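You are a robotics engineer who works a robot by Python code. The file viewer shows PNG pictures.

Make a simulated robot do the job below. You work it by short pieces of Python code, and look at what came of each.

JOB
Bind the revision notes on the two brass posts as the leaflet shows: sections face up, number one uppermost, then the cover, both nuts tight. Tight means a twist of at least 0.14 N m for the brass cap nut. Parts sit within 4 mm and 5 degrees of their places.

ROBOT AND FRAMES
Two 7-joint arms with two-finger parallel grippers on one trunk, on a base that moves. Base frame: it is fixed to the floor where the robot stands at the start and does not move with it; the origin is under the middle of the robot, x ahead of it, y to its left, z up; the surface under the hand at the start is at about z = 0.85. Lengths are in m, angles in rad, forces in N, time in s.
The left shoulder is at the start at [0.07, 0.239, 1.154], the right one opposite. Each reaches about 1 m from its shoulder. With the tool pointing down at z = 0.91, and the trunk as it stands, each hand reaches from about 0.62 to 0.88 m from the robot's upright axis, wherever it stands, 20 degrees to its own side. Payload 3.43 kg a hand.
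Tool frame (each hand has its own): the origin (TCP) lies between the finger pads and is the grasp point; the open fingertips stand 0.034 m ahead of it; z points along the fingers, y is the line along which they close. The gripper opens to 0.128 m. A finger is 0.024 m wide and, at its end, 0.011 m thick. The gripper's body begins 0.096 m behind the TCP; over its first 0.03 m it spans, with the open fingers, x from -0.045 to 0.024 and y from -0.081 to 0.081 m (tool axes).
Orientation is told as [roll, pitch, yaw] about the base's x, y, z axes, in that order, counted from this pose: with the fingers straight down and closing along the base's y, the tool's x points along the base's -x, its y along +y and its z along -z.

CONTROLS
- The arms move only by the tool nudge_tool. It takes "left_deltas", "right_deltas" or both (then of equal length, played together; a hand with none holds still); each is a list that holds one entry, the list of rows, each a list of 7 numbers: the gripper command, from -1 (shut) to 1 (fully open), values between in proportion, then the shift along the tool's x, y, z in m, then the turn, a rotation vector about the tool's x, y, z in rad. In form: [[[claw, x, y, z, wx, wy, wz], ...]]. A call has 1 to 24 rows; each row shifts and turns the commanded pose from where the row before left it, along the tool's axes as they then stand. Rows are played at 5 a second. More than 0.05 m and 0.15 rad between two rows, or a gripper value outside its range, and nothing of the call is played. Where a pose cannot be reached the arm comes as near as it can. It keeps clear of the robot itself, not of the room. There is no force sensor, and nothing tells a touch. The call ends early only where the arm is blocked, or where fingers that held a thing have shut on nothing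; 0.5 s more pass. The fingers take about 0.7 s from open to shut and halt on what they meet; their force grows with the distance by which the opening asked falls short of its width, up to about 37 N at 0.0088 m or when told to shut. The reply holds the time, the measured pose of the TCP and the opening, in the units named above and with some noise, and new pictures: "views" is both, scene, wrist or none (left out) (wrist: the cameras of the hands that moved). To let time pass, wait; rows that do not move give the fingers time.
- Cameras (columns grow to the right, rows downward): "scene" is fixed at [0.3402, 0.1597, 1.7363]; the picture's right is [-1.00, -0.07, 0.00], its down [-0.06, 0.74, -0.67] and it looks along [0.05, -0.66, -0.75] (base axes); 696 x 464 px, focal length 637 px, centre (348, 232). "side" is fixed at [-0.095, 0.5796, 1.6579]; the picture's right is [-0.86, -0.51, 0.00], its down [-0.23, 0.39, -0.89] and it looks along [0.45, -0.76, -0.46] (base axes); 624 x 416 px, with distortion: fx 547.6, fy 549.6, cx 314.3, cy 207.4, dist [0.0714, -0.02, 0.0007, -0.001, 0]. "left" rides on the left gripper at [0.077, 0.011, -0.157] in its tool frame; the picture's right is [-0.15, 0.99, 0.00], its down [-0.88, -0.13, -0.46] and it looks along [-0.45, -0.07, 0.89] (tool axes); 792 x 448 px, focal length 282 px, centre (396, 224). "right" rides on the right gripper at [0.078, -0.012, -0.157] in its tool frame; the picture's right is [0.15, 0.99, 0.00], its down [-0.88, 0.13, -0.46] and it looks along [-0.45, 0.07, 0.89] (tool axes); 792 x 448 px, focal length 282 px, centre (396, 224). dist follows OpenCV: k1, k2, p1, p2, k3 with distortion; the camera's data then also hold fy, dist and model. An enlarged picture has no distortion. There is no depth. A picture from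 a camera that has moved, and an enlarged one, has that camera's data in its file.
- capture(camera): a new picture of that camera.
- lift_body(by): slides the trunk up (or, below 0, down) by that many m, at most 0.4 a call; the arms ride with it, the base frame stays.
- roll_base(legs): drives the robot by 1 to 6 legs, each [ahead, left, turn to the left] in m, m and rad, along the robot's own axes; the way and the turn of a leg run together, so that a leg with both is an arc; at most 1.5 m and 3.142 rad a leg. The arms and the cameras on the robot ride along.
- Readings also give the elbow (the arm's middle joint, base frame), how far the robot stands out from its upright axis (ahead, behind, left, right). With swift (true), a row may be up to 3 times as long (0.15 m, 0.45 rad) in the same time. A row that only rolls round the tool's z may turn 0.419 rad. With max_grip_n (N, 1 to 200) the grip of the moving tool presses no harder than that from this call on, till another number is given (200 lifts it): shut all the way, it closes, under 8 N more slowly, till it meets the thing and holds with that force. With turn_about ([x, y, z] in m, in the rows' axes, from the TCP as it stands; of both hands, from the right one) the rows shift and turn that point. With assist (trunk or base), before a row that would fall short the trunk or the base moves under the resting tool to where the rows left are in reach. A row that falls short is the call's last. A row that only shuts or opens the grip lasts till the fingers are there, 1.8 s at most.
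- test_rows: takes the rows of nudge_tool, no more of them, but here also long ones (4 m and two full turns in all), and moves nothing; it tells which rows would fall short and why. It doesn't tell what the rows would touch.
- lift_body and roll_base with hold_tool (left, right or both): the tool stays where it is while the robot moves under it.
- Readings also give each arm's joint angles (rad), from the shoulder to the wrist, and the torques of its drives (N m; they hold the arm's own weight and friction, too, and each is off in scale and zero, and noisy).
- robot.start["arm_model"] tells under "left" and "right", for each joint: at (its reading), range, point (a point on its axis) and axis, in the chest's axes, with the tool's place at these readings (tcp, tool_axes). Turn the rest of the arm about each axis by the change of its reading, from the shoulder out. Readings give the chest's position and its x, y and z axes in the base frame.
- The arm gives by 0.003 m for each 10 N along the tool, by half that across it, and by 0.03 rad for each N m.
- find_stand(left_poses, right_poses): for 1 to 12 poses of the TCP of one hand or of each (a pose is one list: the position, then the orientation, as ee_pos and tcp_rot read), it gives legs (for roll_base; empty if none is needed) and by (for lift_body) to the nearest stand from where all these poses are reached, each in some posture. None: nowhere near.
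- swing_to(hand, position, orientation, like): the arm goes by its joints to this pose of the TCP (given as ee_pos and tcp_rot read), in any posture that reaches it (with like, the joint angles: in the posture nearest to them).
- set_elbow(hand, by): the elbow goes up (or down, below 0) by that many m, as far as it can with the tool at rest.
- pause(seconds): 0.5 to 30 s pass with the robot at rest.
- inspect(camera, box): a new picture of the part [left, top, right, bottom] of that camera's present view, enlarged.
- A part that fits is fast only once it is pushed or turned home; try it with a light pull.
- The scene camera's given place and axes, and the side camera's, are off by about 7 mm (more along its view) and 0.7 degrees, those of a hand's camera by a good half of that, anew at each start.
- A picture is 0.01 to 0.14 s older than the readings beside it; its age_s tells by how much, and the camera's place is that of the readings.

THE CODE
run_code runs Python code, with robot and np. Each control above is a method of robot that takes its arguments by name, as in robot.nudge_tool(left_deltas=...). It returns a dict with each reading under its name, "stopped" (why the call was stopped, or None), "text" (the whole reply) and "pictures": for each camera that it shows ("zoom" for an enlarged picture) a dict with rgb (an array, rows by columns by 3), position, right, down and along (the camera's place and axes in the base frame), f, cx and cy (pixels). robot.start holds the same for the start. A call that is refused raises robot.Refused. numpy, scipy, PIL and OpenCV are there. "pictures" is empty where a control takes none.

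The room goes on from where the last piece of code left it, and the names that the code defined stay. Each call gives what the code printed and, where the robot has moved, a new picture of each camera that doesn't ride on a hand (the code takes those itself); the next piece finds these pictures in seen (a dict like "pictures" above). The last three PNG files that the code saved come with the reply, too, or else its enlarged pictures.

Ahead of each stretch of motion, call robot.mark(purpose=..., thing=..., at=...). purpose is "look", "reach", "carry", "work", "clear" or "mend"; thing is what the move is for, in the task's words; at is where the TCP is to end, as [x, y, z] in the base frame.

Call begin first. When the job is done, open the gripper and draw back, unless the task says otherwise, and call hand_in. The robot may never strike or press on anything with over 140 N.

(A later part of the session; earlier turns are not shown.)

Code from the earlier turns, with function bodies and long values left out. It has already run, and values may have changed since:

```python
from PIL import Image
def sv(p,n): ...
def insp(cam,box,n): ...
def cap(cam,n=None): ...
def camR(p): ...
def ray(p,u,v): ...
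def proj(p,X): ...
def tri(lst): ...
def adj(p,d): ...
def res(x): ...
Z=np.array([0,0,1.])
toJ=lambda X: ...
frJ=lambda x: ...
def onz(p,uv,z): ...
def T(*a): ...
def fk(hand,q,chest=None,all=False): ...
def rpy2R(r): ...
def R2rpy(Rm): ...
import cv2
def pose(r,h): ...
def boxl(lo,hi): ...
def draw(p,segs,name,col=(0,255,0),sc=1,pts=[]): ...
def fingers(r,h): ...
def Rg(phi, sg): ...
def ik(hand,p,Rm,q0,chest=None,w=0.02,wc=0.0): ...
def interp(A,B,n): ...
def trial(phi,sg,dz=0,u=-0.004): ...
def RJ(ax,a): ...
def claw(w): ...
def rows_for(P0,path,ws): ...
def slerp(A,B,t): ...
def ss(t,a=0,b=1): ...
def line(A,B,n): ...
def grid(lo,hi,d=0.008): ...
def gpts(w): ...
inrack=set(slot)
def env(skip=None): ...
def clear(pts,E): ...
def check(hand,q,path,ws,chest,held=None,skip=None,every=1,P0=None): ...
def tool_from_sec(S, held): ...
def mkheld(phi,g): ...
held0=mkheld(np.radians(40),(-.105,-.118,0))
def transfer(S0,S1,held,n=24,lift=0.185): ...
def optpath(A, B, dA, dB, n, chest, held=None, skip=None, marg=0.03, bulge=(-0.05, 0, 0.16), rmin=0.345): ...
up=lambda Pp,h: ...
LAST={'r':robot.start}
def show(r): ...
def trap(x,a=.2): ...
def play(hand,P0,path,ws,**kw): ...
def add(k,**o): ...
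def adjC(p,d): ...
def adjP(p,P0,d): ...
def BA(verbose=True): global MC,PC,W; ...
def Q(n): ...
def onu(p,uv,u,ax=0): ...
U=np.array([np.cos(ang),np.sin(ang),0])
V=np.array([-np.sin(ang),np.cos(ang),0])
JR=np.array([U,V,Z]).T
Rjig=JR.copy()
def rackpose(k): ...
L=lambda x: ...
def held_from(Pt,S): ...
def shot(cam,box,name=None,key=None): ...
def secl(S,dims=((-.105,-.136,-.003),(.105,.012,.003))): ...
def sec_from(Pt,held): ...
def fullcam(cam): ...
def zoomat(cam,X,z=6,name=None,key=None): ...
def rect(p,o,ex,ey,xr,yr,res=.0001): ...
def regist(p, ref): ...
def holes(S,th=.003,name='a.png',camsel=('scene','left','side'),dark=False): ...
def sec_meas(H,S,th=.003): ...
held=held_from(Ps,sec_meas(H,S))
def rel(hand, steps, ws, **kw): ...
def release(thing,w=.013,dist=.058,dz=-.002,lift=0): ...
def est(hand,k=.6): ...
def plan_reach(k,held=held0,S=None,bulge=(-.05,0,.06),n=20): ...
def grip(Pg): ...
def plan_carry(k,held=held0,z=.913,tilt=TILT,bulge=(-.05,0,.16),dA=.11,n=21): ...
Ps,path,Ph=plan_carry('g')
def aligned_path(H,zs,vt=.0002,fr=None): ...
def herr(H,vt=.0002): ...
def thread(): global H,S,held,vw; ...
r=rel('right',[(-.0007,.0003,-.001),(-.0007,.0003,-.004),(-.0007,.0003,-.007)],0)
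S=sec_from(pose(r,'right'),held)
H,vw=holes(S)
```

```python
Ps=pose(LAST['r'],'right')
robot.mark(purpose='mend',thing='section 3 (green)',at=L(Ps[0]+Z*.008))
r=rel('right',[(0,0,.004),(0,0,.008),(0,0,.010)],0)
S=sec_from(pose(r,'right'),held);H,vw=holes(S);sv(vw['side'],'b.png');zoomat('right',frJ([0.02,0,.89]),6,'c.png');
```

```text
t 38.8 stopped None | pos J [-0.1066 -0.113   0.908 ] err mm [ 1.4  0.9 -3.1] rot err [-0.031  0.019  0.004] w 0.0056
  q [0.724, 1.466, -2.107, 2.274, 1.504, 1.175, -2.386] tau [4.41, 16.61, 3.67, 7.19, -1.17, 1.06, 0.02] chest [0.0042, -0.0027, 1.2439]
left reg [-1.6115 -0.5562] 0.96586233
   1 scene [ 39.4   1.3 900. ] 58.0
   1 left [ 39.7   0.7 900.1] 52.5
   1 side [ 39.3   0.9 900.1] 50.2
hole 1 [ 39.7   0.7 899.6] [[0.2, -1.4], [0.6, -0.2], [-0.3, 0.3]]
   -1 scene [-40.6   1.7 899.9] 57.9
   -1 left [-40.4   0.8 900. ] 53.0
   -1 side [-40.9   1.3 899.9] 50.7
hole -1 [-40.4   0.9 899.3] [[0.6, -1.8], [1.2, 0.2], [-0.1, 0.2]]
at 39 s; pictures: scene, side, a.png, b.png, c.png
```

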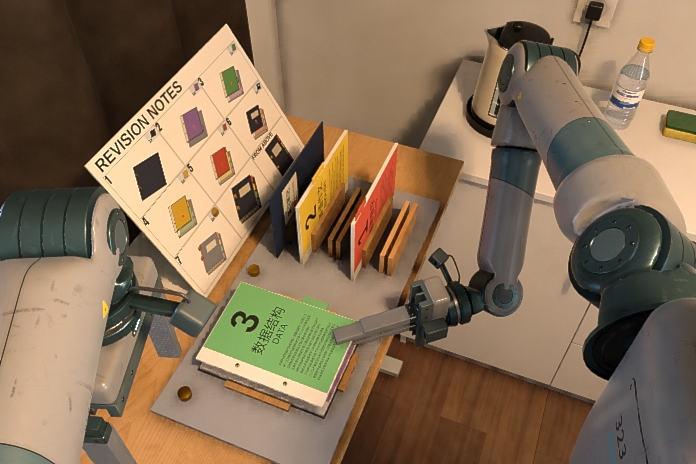

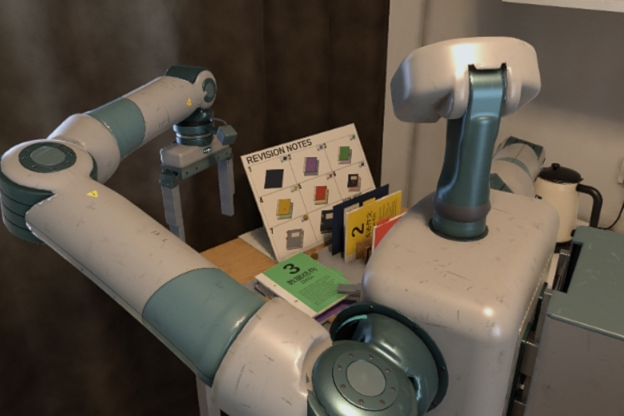

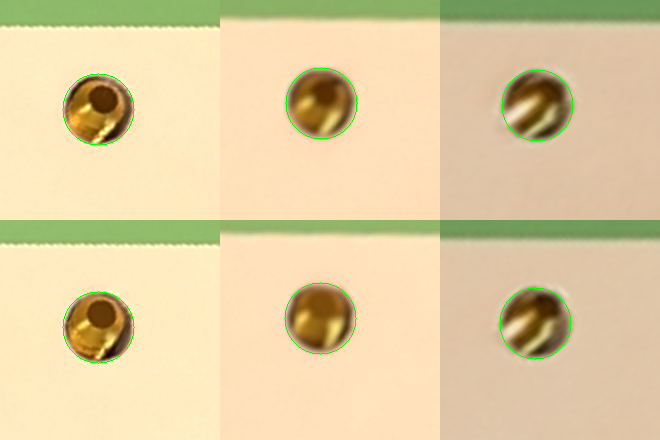

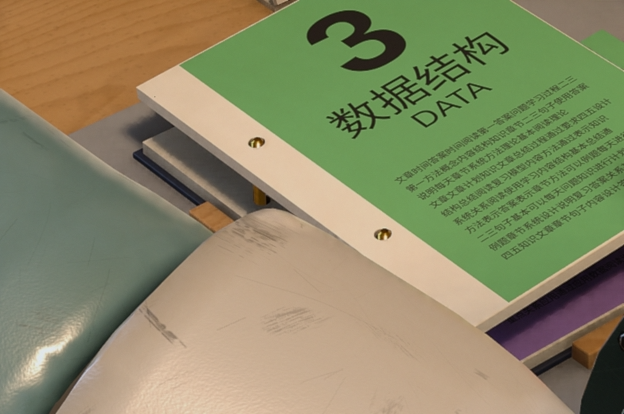

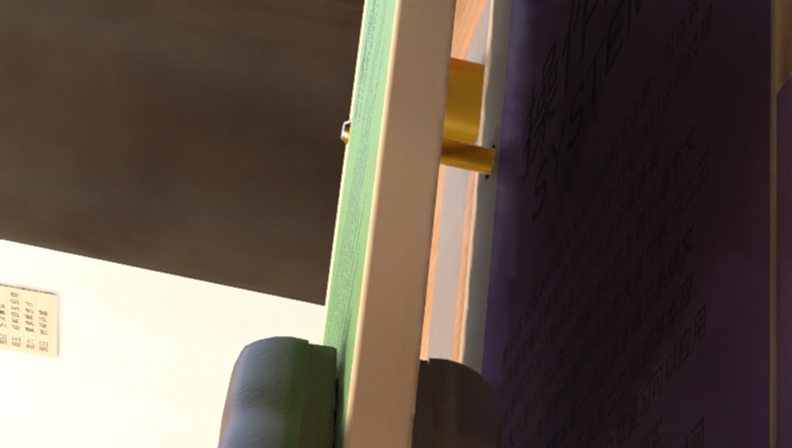

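```python
Ps=pose(LAST['r'],'right')
robot.mark(purpose='carry',thing='section 3 (green)',at=L(Ps[0]-Z*.01))
r=rel('right',[(.0002,0,-.002),(.0002,0,-.005),(.0002,0,-.008),(.0002,0,-.010)],0)
S=sec_from(pose(r,'right'),held);H,vw=holes(S);sv(vw['scene'],'b.png')
```

```text
t 40.1 stopped None | pos J [-0.1066 -0.115   0.8988] err mm [-0.2 -2.   0.8] rot err [ 0.001 -0.001  0.   ] w 0.0056
  q [0.71, 1.443, -2.107, 2.246, 1.501, 1.194, -2.381] tau [3.49, 15.64, 3.05, 7.15, -1.12, 1.14, 0.0] chest [0.0042, -0.0028, 1.244]
left reg [-1.5936 -0.5814] 0.94907695
   1 scene [ 39.5   1.5 890.8] 28.9
   1 left [ 39.8   0.8 890.9] 28.2
   1 side [ 39.    1.2 890.8] 34.1
hole 1 [ 40.    0.7 889.9] [[0.5, -1.5], [0.7, -0.2], [-0.3, 0.3]]
   -1 scene [-40.4   1.9 890.6] 28.4
   -1 left [-40.1   1.1 890.7] 23.6
   -1 side [-40.8   1.3 890.7] 24.8
hole -1 [-40.1   1.  890. ] [[0.7, -2.0], [0.7, -0.2], [-0.6, 0.4]]
at 40 s; pictures: scene, side, a.png, b.png
```

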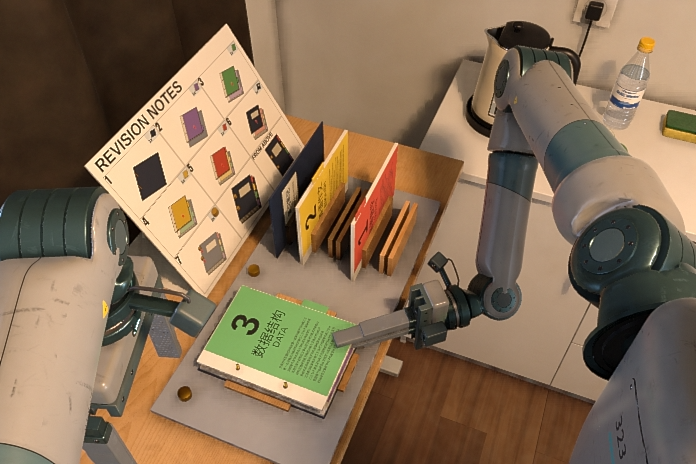

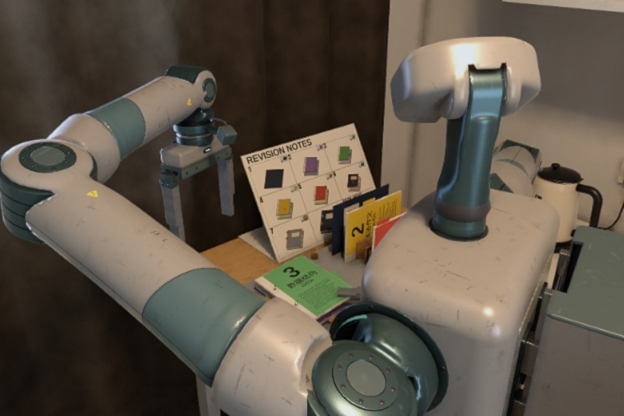

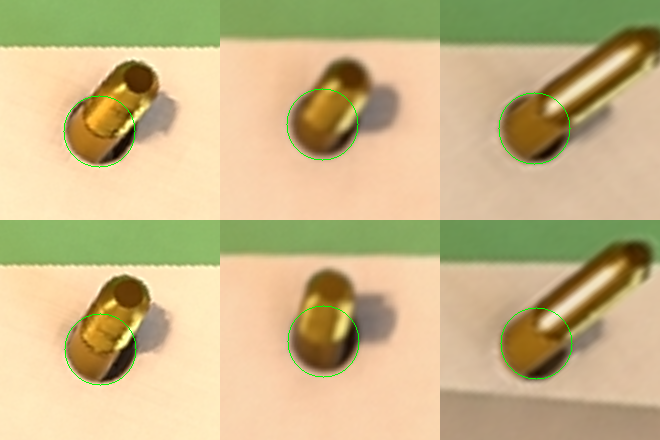

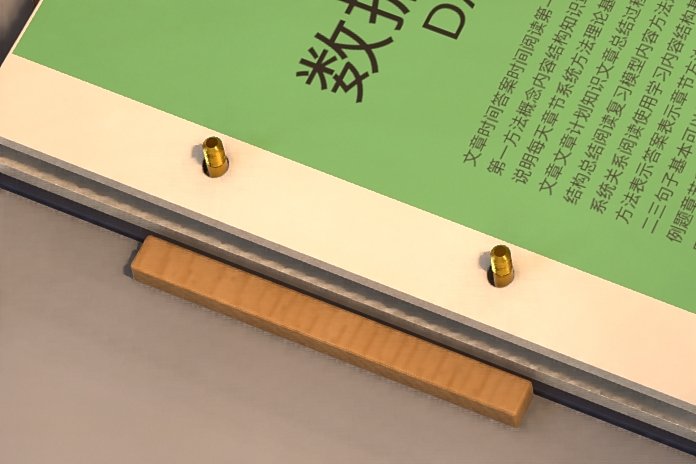

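```python
r=release('section 3 (green)')
draw(shot('scene',[180,270,400,430]),secl((frJ([0,0,.874]),Rjig)),'a.png',sc=2);shot('right',[300,0,600,250],'b.png')
inrack.discard('g');ZS=0.877
Ps,path,ws,Pg=plan_reach('y',bulge=(-.05,0,.1))
```

```text
t 42.5 stopped None | pos J [-0.1507 -0.1492  0.8978] err mm [0.9 2.6 1. ] rot err [ 0.001  0.002 -0.   ] w 0.0137
  q [0.614, 1.494, -2.154, 2.229, 1.37, 1.29, -2.335] tau [0.93, 18.01, 0.92, 6.57, -0.91, 0.83, -0.01] chest [0.0038, -0.0028, 1.244]
0 [-0.151 -0.158  0.908] [ 0.59  1.54 -2.11  2.22  1.33  1.25 -2.31] 0.0 F (0.018, 'stack') B (0.0556, 'table') S  arm (0.1926, 'table')
2 [-0.146 -0.194  0.944] [ 0.57  1.71 -1.99  2.18  1.13  1.16 -2.19] 0.0 F (0.0557, 'board') B (0.0401, 'table') S  arm (0.1872, 'table')
4 [-0.143 -0.234  0.985] [ 0.53  1.86 -1.86  2.11  0.9   1.14 -2.05] 0.0 F (0.0522, 'sec_r') B (0.0463, 'walls') S  arm (0.1893, 'walls')
6 [-0.137 -0.274  1.024] [ 0.5   1.97 -1.74  2.01  0.71  1.2  -1.94] 0.0 F (0.0445, 'sec_r') B (0.063, 'walls') S  arm (0.1985, 'sec_r')
8 [-0.124 -0.316  1.057] [ 0.49  2.02 -1.61  1.86  0.54  1.29 -1.86] 0.0 F (0.0368, 'sec_r') B (0.0377, 'sec_r') S  arm (0.1884, 'sec_r')
10 [-0.101 -0.36   1.082] [ 0.49  2.02 -1.48  1.66  0.37  1.4  -1.82] 0.0 F (0.0367, 'sec_r') B (0.0405, 'sec_r') S  arm (0.1874, 'kettle')
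12 [-0.072 -0.403  1.096] [ 0.49  1.97 -1.33  1.43  0.2   1.52 -1.81] 0.0 F (0.0401, 'sec_r') B (0.0659, 'kettle') S  arm (0.1655, 'kettle')
14 [-0.037 -0.442  1.094] [ 0.47  1.86 -1.16  1.17  0.01  1.64 -1.83] 0.0 F (0.0472, 'sec_r') B (0.0812, 'kettle') S  arm (0.1559, 'kettle')
16 [ 0.001 -0.474  1.075] [ 0.49  1.67 -0.9   0.89 -0.32  1.79 -1.85] 0.0 F (0.0255, 'sec_y') B (0.0964, 'kettle') S  arm (0.1595, 'kettle')
18 [ 0.037 -0.493  1.044] [ 0.8   1.46 -0.79  0.61 -0.83  1.96 -1.96] 0.001 F (0.0131, 'sec_y') B (0.0913, 'kettle') S  arm (0.1716, 'kettle')
20 [ 0.044 -0.482  1.022] [ 0.76  1.46 -0.83  0.67 -0.79  1.88 -2.  ] 0.0 F (0.009, 'sec_y') B (0.0917, 'kettle') S  arm (0.1743, 'kettle')
22 [ 0.044 -0.463  1.005] [ 0.68  1.5  -0.88  0.79 -0.68  1.77 -1.99] 0.0 F (0.009, 'sec_y') B (0.0919, 'kettle') S  arm (0.1783, 'kettle')
23 [ 0.044 -0.458  1.002] [ 0.66  1.5  -0.89  0.82 -0.66  1.74 -1.99] 0.0 F (0.009, 'sec_y') B (0.0885, 'sec_y') S  arm (0.1797, 'kettle')
max step 0.02897337906579792 0.12295511127993113
every row is in reach
at 43 s; pictures: scene, side, a.png, b.png
```

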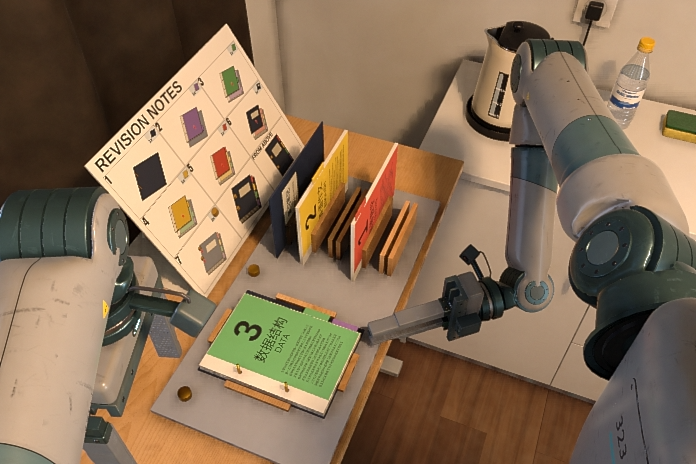

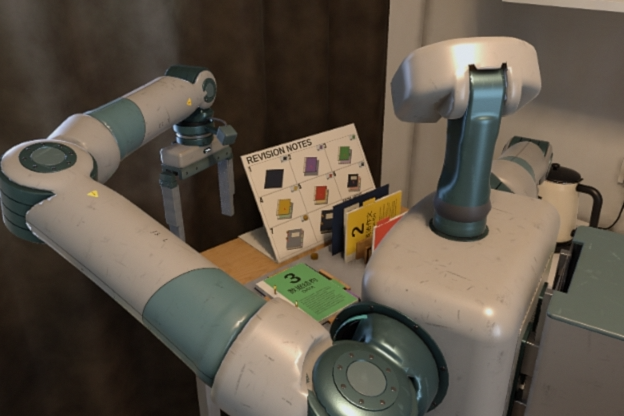

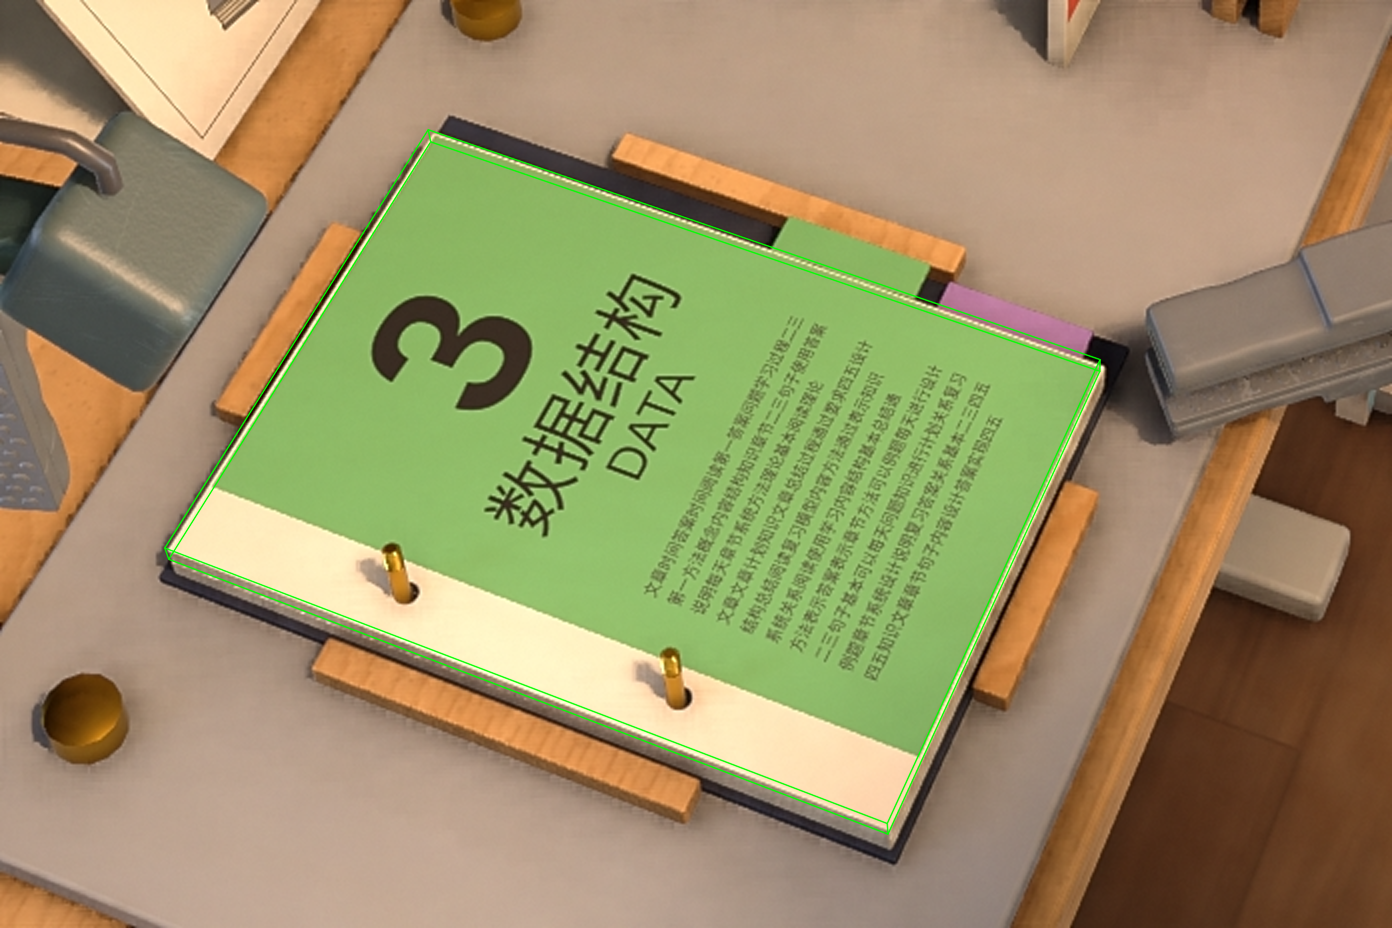

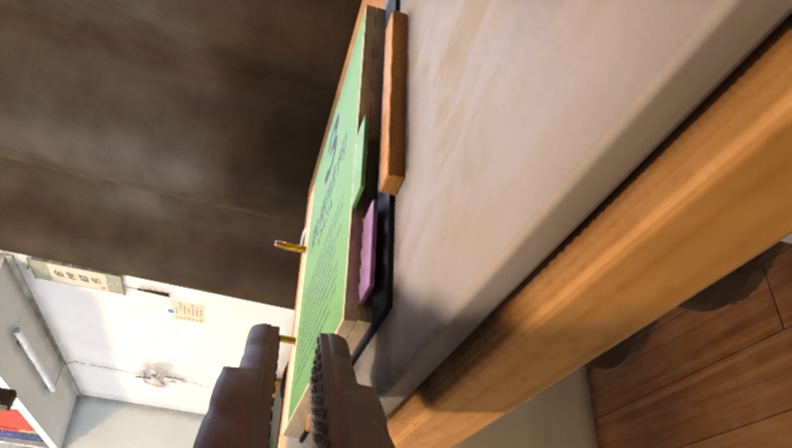

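```python
def posts(name='a.png',camsel=('scene','left','side'),z=.901):
    views={};tiles=[];out=[]
    for cam in camsel:
        q=zoomat(cam,frJ([0,.005,.89]),{'scene':6,'left':4.2,'side':6}[cam])
        if cam=='left': q,d,m=regist(q,Q('Lp'));print('left reg',d*1000,m)
        views[cam]=q
    views['scene0']=Q('Sp');views['left0']=Q('Lp');views['side0']=Q('Dp')
    for s in (1,-1):
        row=[];ims={}
        for cam,q in views.items():
            im,xs,ys=rect(q,frJ([s*.04,0,z]),U,V,(-.006,.006),(-.006,.006),.00005);ims[cam]=im
            im=im.copy();cv2.drawMarker(im,(120,120),(0,255,0),cv2.MARKER_CROSS,14);cv2.circle(im,(120,120),30,(0,255,0),1);row.append(im)
        tiles.append(np.hstack(row))
    Image.fromarray(np.vstack(tiles)).save(name)
posts()
```

```text
left reg [-1.6132 -0.468 ] 0.9626846
at 43 s; pictures: a.png
```

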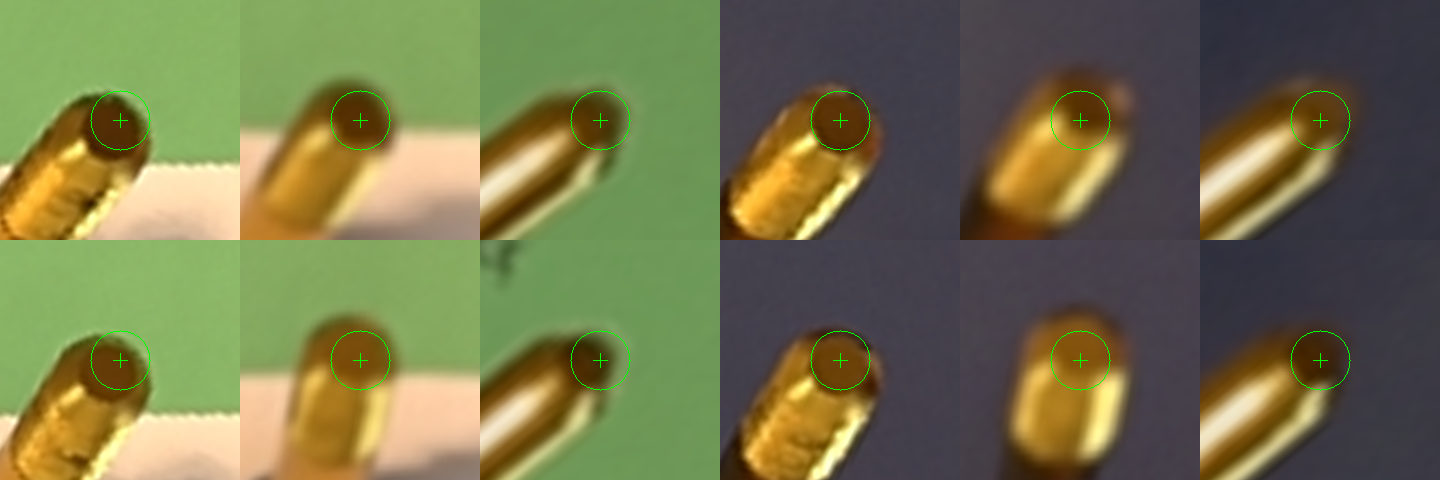

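```python
PT=np.array([[.0397,.0001],[-.0404,.00015]])
robot.mark(purpose='reach',thing='section 2 (yellow)',at=L(Pg[0]))
r=play('right',Ps,path,ws)
draw(shot('right',[320,60,480,250]),secl(rackpose('y')),'a.png');draw(zoomat('scene',Pg[0],5),secl(rackpose('y')),'b.png')
```

```text
t 47.9 stopped None | pos J [ 0.0431 -0.4588  1.0013] err mm [-0.6 -0.8 -0.3] rot err [-0.004 -0.001 -0.003] w 0.0253
  q [0.576, 1.531, -0.82, 0.859, -0.639, 1.717, -1.983] tau [7.05, 26.44, 7.32, 0.5, 0.64, 0.2, 0.1] chest [0.0041, -0.0043, 1.2419]
at 48 s; pictures: scene, side, a.png, b.png
```

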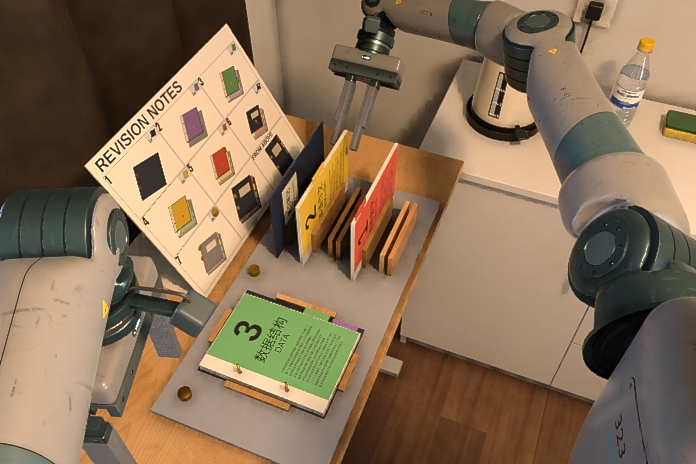

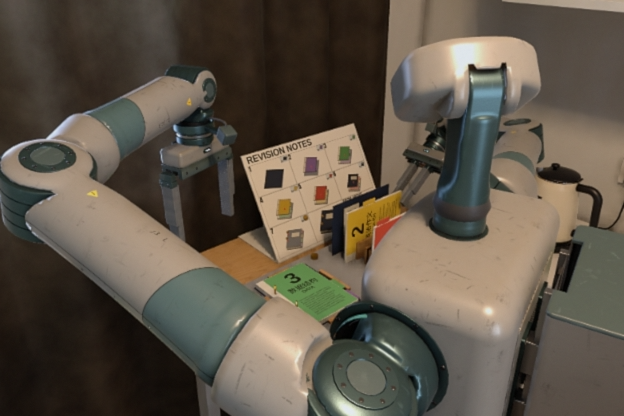

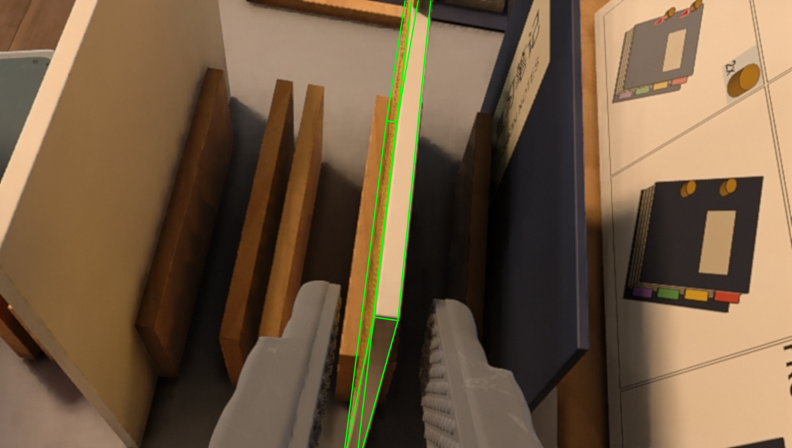

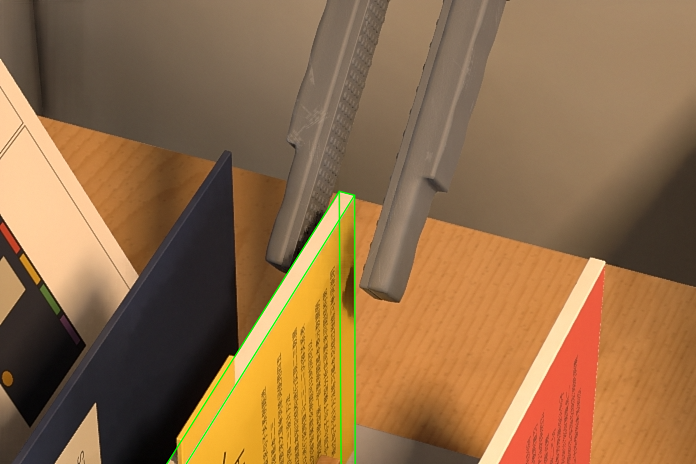

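```python
r=grip(Pg)
Ps,path,Ph=plan_carry('y')
```

```text
t 49.5 stopped None | pos J [ 0.044  -0.4465  0.9918] err mm [ 0.3 -0.  -0.2] rot err [-0.003  0.005  0.   ] w 0.0054
  q [0.55, 1.538, -0.836, 0.911, -0.611, 1.667, -1.977] tau [7.23, 27.98, 7.92, 0.6, 1.15, -0.24, 0.05] chest [0.004, -0.0043, 1.2419]
0 [ 0.044 -0.447  1.   ] [ 0.57  1.53 -0.82  0.9  -0.63  1.69 -1.96] 0.0 F (0.0222, 'sec_c') B (0.0785, 'sec_c') S (-0.0249, 'walls') arm (0.1872, 'kettle')
2 [ 0.044 -0.447  1.054] [ 0.63  1.57 -0.77  0.93 -0.67  1.75 -1.87] 0.0 F (0.0303, 'sec_c') B (0.1133, 'sec_c') S (0.0106, 'walls') arm (0.2129, 'kettle')
4 [ 0.038 -0.426  1.099] [ 0.63  1.65 -0.78  1.04 -0.52  1.71 -1.72] 0.0 F (0.0577, 'sec_c') B (0.1245, 'sec_c') S (0.0377, 'sec_c') arm (0.2343, 'kettle')
6 [ 0.028 -0.391  1.127] [ 0.62  1.76 -0.92  1.21 -0.25  1.57 -1.59] 0.0 F (0.0878, 'sec_c') B (0.1124, 'sec_c') S (0.0439, 'sec_c') arm (0.2385, 'kettle')
8 [ 0.014 -0.357  1.15 ] [ 0.65  1.87 -1.06  1.42 -0.01  1.4  -1.49] 0.0 F (0.1158, 'sec_c') B (0.1049, 'sec_c') S (0.0351, 'sec_r') arm (0.2441, 'sec_r')
10 [-0.005 -0.322  1.158] [ 0.69  1.97 -1.19  1.64  0.19  1.23 -1.44] 0.0 F (0.1227, 'sec_r') B (0.0983, 'sec_r') S (0.0318, 'sec_r') arm (0.2145, 'sec_r')
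12 [-0.03  -0.284  1.144] [ 0.73  2.04 -1.34  1.87  0.36  1.04 -1.46] 0.0 F (0.1005, 'sec_r') B (0.0533, 'sec_r') S (0.0463, 'sec_r') arm (0.1817, 'sec_r')
14 [-0.057 -0.245  1.114] [ 0.8   2.06 -1.51  2.08  0.54  0.88 -1.57] 0.0 F (0.0659, 'sec_r') B (0.0341, 'sec_r') S (0.065, 'sec_r') arm (0.1665, 'sec_r')
16 [-0.082 -0.209  1.075] [ 0.88  2.03 -1.72  2.24  0.77  0.76 -1.76] 0.0 F (0.0407, 'sec_r') B (0.033, 'sec_r') S (0.0594, 'sec_r') arm (0.177, 'sec_r')
18 [-0.099 -0.178  1.033] [ 0.93  1.94 -1.94  2.33  1.06  0.75 -2.02] 0.0 F (0.0486, 'sec_r') B (0.0565, 'sec_r') S (0.0488, 'sec_r') arm (0.1968, 'walls')
20 [-0.106 -0.149  0.986] [ 0.89  1.76 -2.08  2.36  1.33  0.9  -2.26] 0.0 F (0.0781, 'sec_r') B (0.0437, 'walls') S (0.0635, 'postN') arm (0.1847, 'walls')
22 [-0.105 -0.123  0.938] [ 0.77  1.56 -2.09  2.32  1.48  1.08 -2.36] 0.0 F (0.0392, 'stack') B (0.0185, 'table') S (0.0217, 'postN') arm (0.168, 'table')
23 [-0.105 -0.117  0.923] [ 0.72  1.51 -2.06  2.3   1.5   1.12 -2.36] 0.0 F (0.0247, 'stack') B (0.0126, 'table') S (0.009, 'postF') arm (0.1606, 'table')
max step 0.03200000000000003 0.12452564230067531
every row is in reach
at 49 s; pictures: scene, side
```

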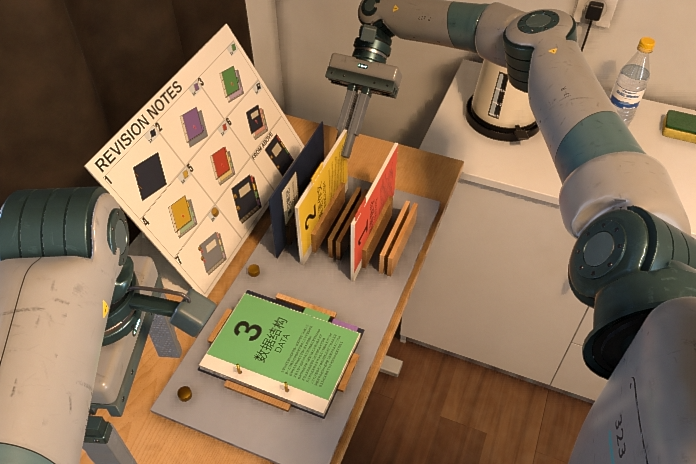

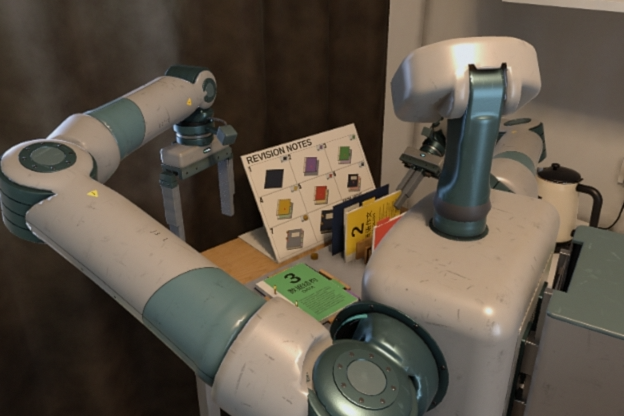

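```python
robot.mark(purpose='carry',thing='section 2 (yellow)',at=L(Ph[0]-Z*.02))
r=play('right',Ps,path,0)
S=sec_from(pose(r,'right'),held0);H,vw=holes(S)
VT=.00045
def hd(H): return np.array([PT[i]+[0,VT]-toJ(H[i])[:2] for i in (0,1)])
def aligned_path(H,zs,fr=None,gain=1):
    Ps=pose(LAST['r'],'right');c=(H[0]+H[1])/2;cj=toJ(c);e=hd(H)*gain;yaw=(e[0,1]-e[1,1])/.08;m=e.mean(0);path=[]
    for i,z in enumerate(zs):
        f=1 if fr is None else fr[i];Rm=RJ('z',yaw*f);tgt=frJ([cj[0]+m[0]*f,cj[1]+m[1]*f,z]);path.append((tgt+Rm@(Ps[0]-c),Rm@Ps[1]))
    return Ps,path
def step(zs,fr=None,gain=1,**kw):
    global H,S,vw
    r=play('right',*aligned_path(H,zs,fr,gain),0);S=sec_from(pose(r,'right'),held);H,vw=holes(S,**kw);print('to go mm',(hd(H)*1000).round(2).tolist());sv(vw['scene'],'b.png')
print(hd(H)*1000)
if np.abs(hd(H)).max()<.005:
    held=held_from(pose(r,'right'),sec_meas(H,S));z0=toJ(H[0])[2]
    step([(z0+.909)/2,.909],[.7,1],.85)
```

```text
t 55.6 stopped None | pos J [-0.1048 -0.1158  0.9248] err mm [-0.3  1.3  1.5] rot err [ 0.     0.004 -0.003] w 0.0054
  q [0.824, 1.51, -2.176, 2.306, 1.503, 1.136, -2.374] tau [3.06, 14.69, 3.05, 7.29, -1.15, 1.11, -0.02] chest [0.0037, -0.0024, 1.2432]
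left reg [-1.6188 -0.5049] 0.9578303
   1 scene [ 40.   -0.9 917.2] 56.2
   1 left [ 40.6  -1.7 917.3] 53.8
   1 side [ 38.3  -0.7 917.2] 52.7
hole 1 [ 41.2  -2.6 914.7] [[0.3, -1.9], [0.7, -0.3], [-0.5, 0.4]]
   -1 scene [-39.8  -0.7 917.5] 57.7
   -1 left [-39.1  -1.8 917.6] 55.7
   -1 side [-41.9  -0.3 917.5] 53.0
hole -1 [-38.8  -2.7 914.5] [[0.7, -2.1], [1.4, 0.3], [-0.2, 0.3]]
[[-1.5415  3.1837]
 [-1.6382  3.3116]]
t 56.5 stopped None | pos J [-0.1052 -0.1134  0.9185] err mm [ 1.1 -0.5 -0.7] rot err [ 0.001 -0.003  0.005] w 0.0054
  q [0.813, 1.489, -2.18, 2.295, 1.504, 1.154, -2.381] tau [2.96, 14.57, 3.05, 6.97, -1.1, 1.15, 0.01] chest [0.0038, -0.0024, 1.2432]
left reg [-1.6023 -0.5602] 0.9575814
   1 scene [ 39.7   0.3 908.7] 58.1
   1 left [ 39.9  -0.4 908.7] 55.6
   1 side [ 40.   -0.3 908.7] 52.6
hole 1 [ 39.7  -0.1 908.8] [[0.3, -1.6], [0.8, -0.1], [-0.1, 0.2]]
   -1 scene [-40.3   0.4 908.7] 57.7
   -1 left [-40.3  -0.5 908.8] 55.6
   -1 side [-40.2  -0.3 908.8] 54.1
hole -1 [-40.3  -0.1 908.8] [[0.8, -1.9], [1.2, 0.2], [-0.2, 0.2]]
to go mm [[-0.02, 0.61], [-0.06, 0.7]]
at 56 s; pictures: scene, side, a.png, b.png
```

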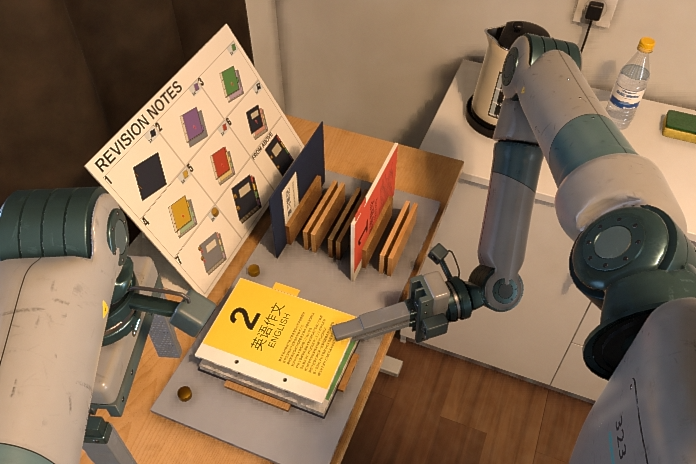

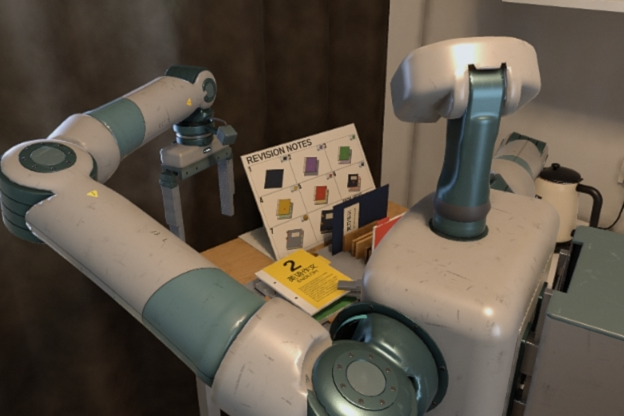

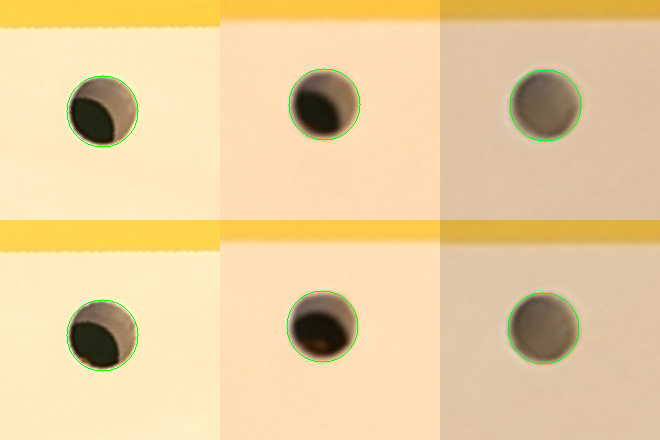

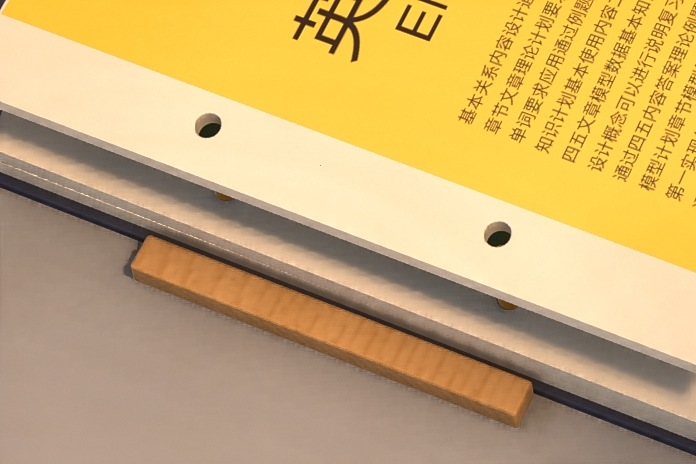

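```python
step([.907,.904,.901],gain=.7)
if np.abs(hd(H)).max()<.0006: step([.899,.897,.895],gain=.6)
```

```text
t 57.4 stopped None | pos J [-0.1043 -0.1122  0.9108] err mm [1.1 0.6 0.1] rot err [-0.    -0.001 -0.002] w 0.0054
  q [0.803, 1.47, -2.182, 2.278, 1.504, 1.169, -2.379] tau [3.13, 14.79, 2.99, 6.89, -1.05, 1.03, -0.05] chest [0.0038, -0.0025, 1.2432]
left reg [-1.6011 -0.5575] 0.9417097
   1 scene [ 40.2   0.9 901.2] 57.8
   1 left [ 40.4   0.2 901.2] 54.4
   1 side [ 40.6   0.2 901.2] 53.0
hole 1 [ 40.2   0.6 901.5] [[0.3, -1.6], [0.8, -0.1], [-0.2, 0.3]]
   -1 scene [-39.9   1.  901.1] 58.1
   -1 left [-39.8  -0.  901.2] 54.9
   -1 side [-39.6   0.3 901.2] 53.7
hole -1 [-39.8   0.5 901.3] [[0.5, -2.1], [1.5, 0.2], [-0.1, 0.2]]
to go mm [[-0.53, -0.08], [-0.57, 0.11]]
t 58.4 stopped None | pos J [-0.1052 -0.1132  0.9027] err mm [-0.5 -1.1 -1.7] rot err [0.    0.003 0.003] w 0.0054
  q [0.792, 1.452, -2.182, 2.258, 1.503, 1.183, -2.375] tau [3.49, 15.02, 3.46, 6.74, -1.07, 1.12, -0.01] chest [0.0038, -0.0024, 1.2432]
left reg [-1.6008 -0.568 ] 0.9311308
   1 scene [ 42.1  -1.3 892.8] 27.2
   1 left [ 40.4  -0.  892.7] 23.5
   1 side [ 41.6  -0.6 892.8] 25.3
hole 1 [ 40.9  -0.2 893.5] [[1.7, 3.7], [-1.4, 1.8], [0.2, -0.5]]
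   -1 scene [-39.8   0.6 892.9] 26.6
   -1 left [-40.   -0.1 892.9] 20.6
   -1 side [-38.9  -0.4 892.9] 29.0
hole -1 [-40.1   0.6 894. ] [[0.6, -1.6], [1.0, 0.2], [-0.2, 0.3]]
to go mm [[-1.23, 0.79], [-0.3, -0.03]]
at 58 s; pictures: scene, side, a.png, b.png
```

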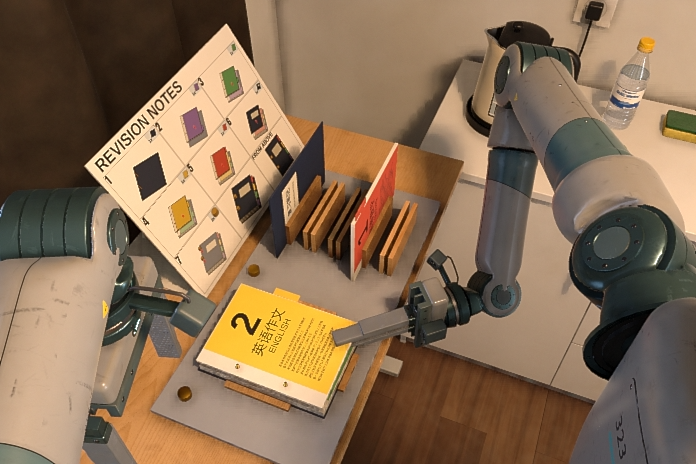

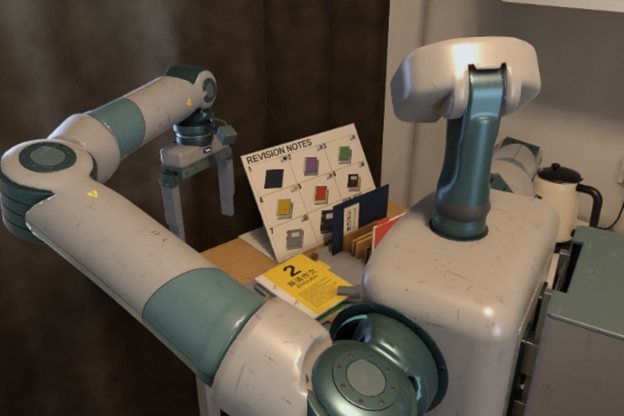

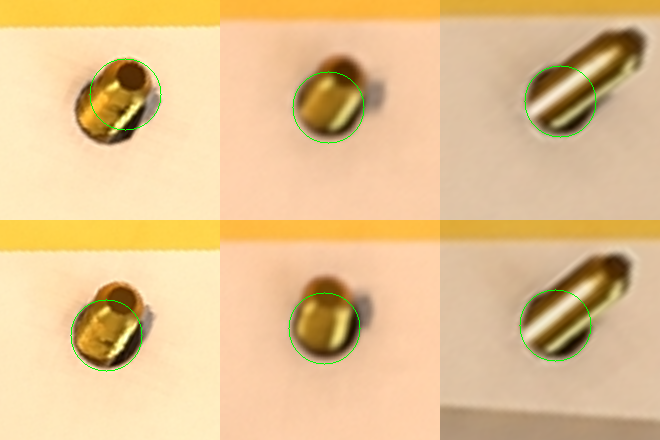

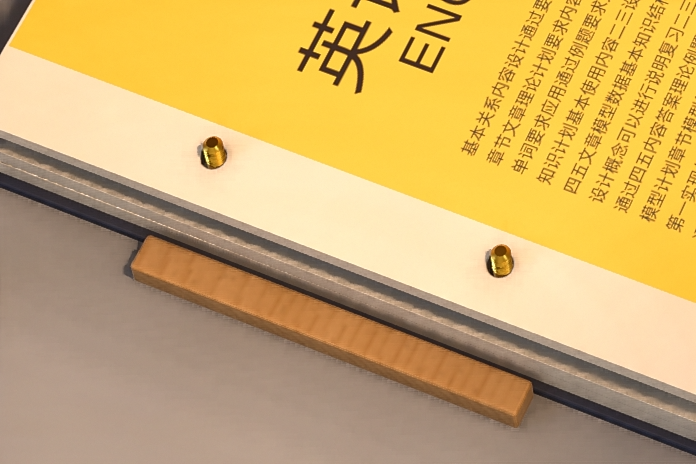

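```python
r=release('section 2 (yellow)',dz=-.001)
draw(shot('scene',[180,270,400,430]),secl((frJ([0,0,.880]),Rjig)),'c.png',sc=2);shot('right',[300,0,600,250],'b.png');posts()
inrack.discard('y');ZS=0.883
held1=mkheld(np.radians(40),(-.109,-.120,0))
Ps,path,ws,Pg=plan_reach('r',held=held1,bulge=(-.05,0,.07))
```

```text
t 60.9 stopped None | pos J [-0.1499 -0.1512  0.9024] err mm [-0.2 -0.9  0.7] rot err [ 0.004 -0.007  0.001] w 0.0136
  q [0.695, 1.504, -2.229, 2.234, 1.361, 1.285, -2.327] tau [0.8, 16.14, 1.54, 6.48, -0.73, 0.85, -0.11] chest [0.0034, -0.0024, 1.2432]
left reg [-1.6166 -0.5158] 0.94679105
0 [-0.151 -0.159  0.91 ] [ 0.67  1.55 -2.18  2.22  1.32  1.24 -2.29] 0.0 F (0.0161, 'stack') B (0.0549, 'table') S  arm (0.1922, 'table')
2 [-0.149 -0.199  0.931] [ 0.62  1.69 -2.06  2.15  1.12  1.16 -2.19] 0.0 F (0.0453, 'board') B (0.0375, 'table') S  arm (0.1849, 'table')
4 [-0.147 -0.241  0.956] [ 0.58  1.81 -1.94  2.06  0.9   1.14 -2.07] 0.0 F (0.0289, 'walls') B (0.0442, 'board') S  arm (0.1846, 'board')
6 [-0.143 -0.282  0.981] [ 0.55  1.9  -1.83  1.94  0.71  1.18 -1.99] 0.0 F (0.0411, 'walls') B (0.036, 'walls') S  arm (0.1894, 'walls')
8 [-0.138 -0.327  1.003] [ 0.52  1.95 -1.72  1.8   0.53  1.27 -1.94] 0.0 F (0.0458, 'sec_r') B (0.053, 'sec_r') S  arm (0.1952, 'sec_r')
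10 [-0.134 -0.375  1.024] [ 0.52  1.98 -1.63  1.63  0.35  1.38 -1.95] 0.0 F (0.0436, 'sec_r') B (0.0531, 'sec_r') S  arm (0.1673, 'kettle')
12 [-0.131 -0.423  1.043] [ 0.53  1.98 -1.56  1.46  0.19  1.5  -1.99] 0.0 F (0.0427, 'sec_r') B (0.038, 'kettle') S  arm (0.1324, 'kettle')
14 [-0.121 -0.463  1.058] [ 0.54  1.96 -1.47  1.3   0.05  1.6  -2.06] 0.0 F (0.0404, 'sec_r') B (0.0407, 'kettle') S  arm (0.1244, 'kettle')
16 [-0.096 -0.489  1.059] [ 0.54  1.9  -1.35  1.15 -0.1   1.66 -2.13] 0.0 F (0.0247, 'sec_r') B (0.0612, 'kettle') S  arm (0.1306, 'kettle')
18 [-0.061 -0.499  1.043] [ 0.54  1.8  -1.2   1.03 -0.28  1.68 -2.19] 0.0 F (0.0182, 'sec_r') B (0.0748, 'kettle') S  arm (0.135, 'kettle')
20 [-0.053 -0.486  1.024] [ 0.54  1.79 -1.19  1.08 -0.31  1.61 -2.21] 0.0 F (0.0095, 'sec_r') B (0.0731, 'kettle') S  arm (0.1346, 'kettle')
22 [-0.053 -0.467  1.007] [ 0.54  1.8  -1.22  1.16 -0.3   1.53 -2.21] 0.0 F (0.009, 'sec_r') B (0.0732, 'kettle') S  arm (0.1388, 'kettle')
23 [-0.053 -0.462  1.004] [ 0.54  1.8  -1.23  1.18 -0.29  1.51 -2.21] 0.0 F (0.009, 'sec_r') B (0.0737, 'kettle') S  arm (0.1404, 'kettle')
max step 0.026849798650872687 0.12535861537909307
every row is in reach
at 61 s; pictures: scene, side, c.png, b.png, a.png
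```

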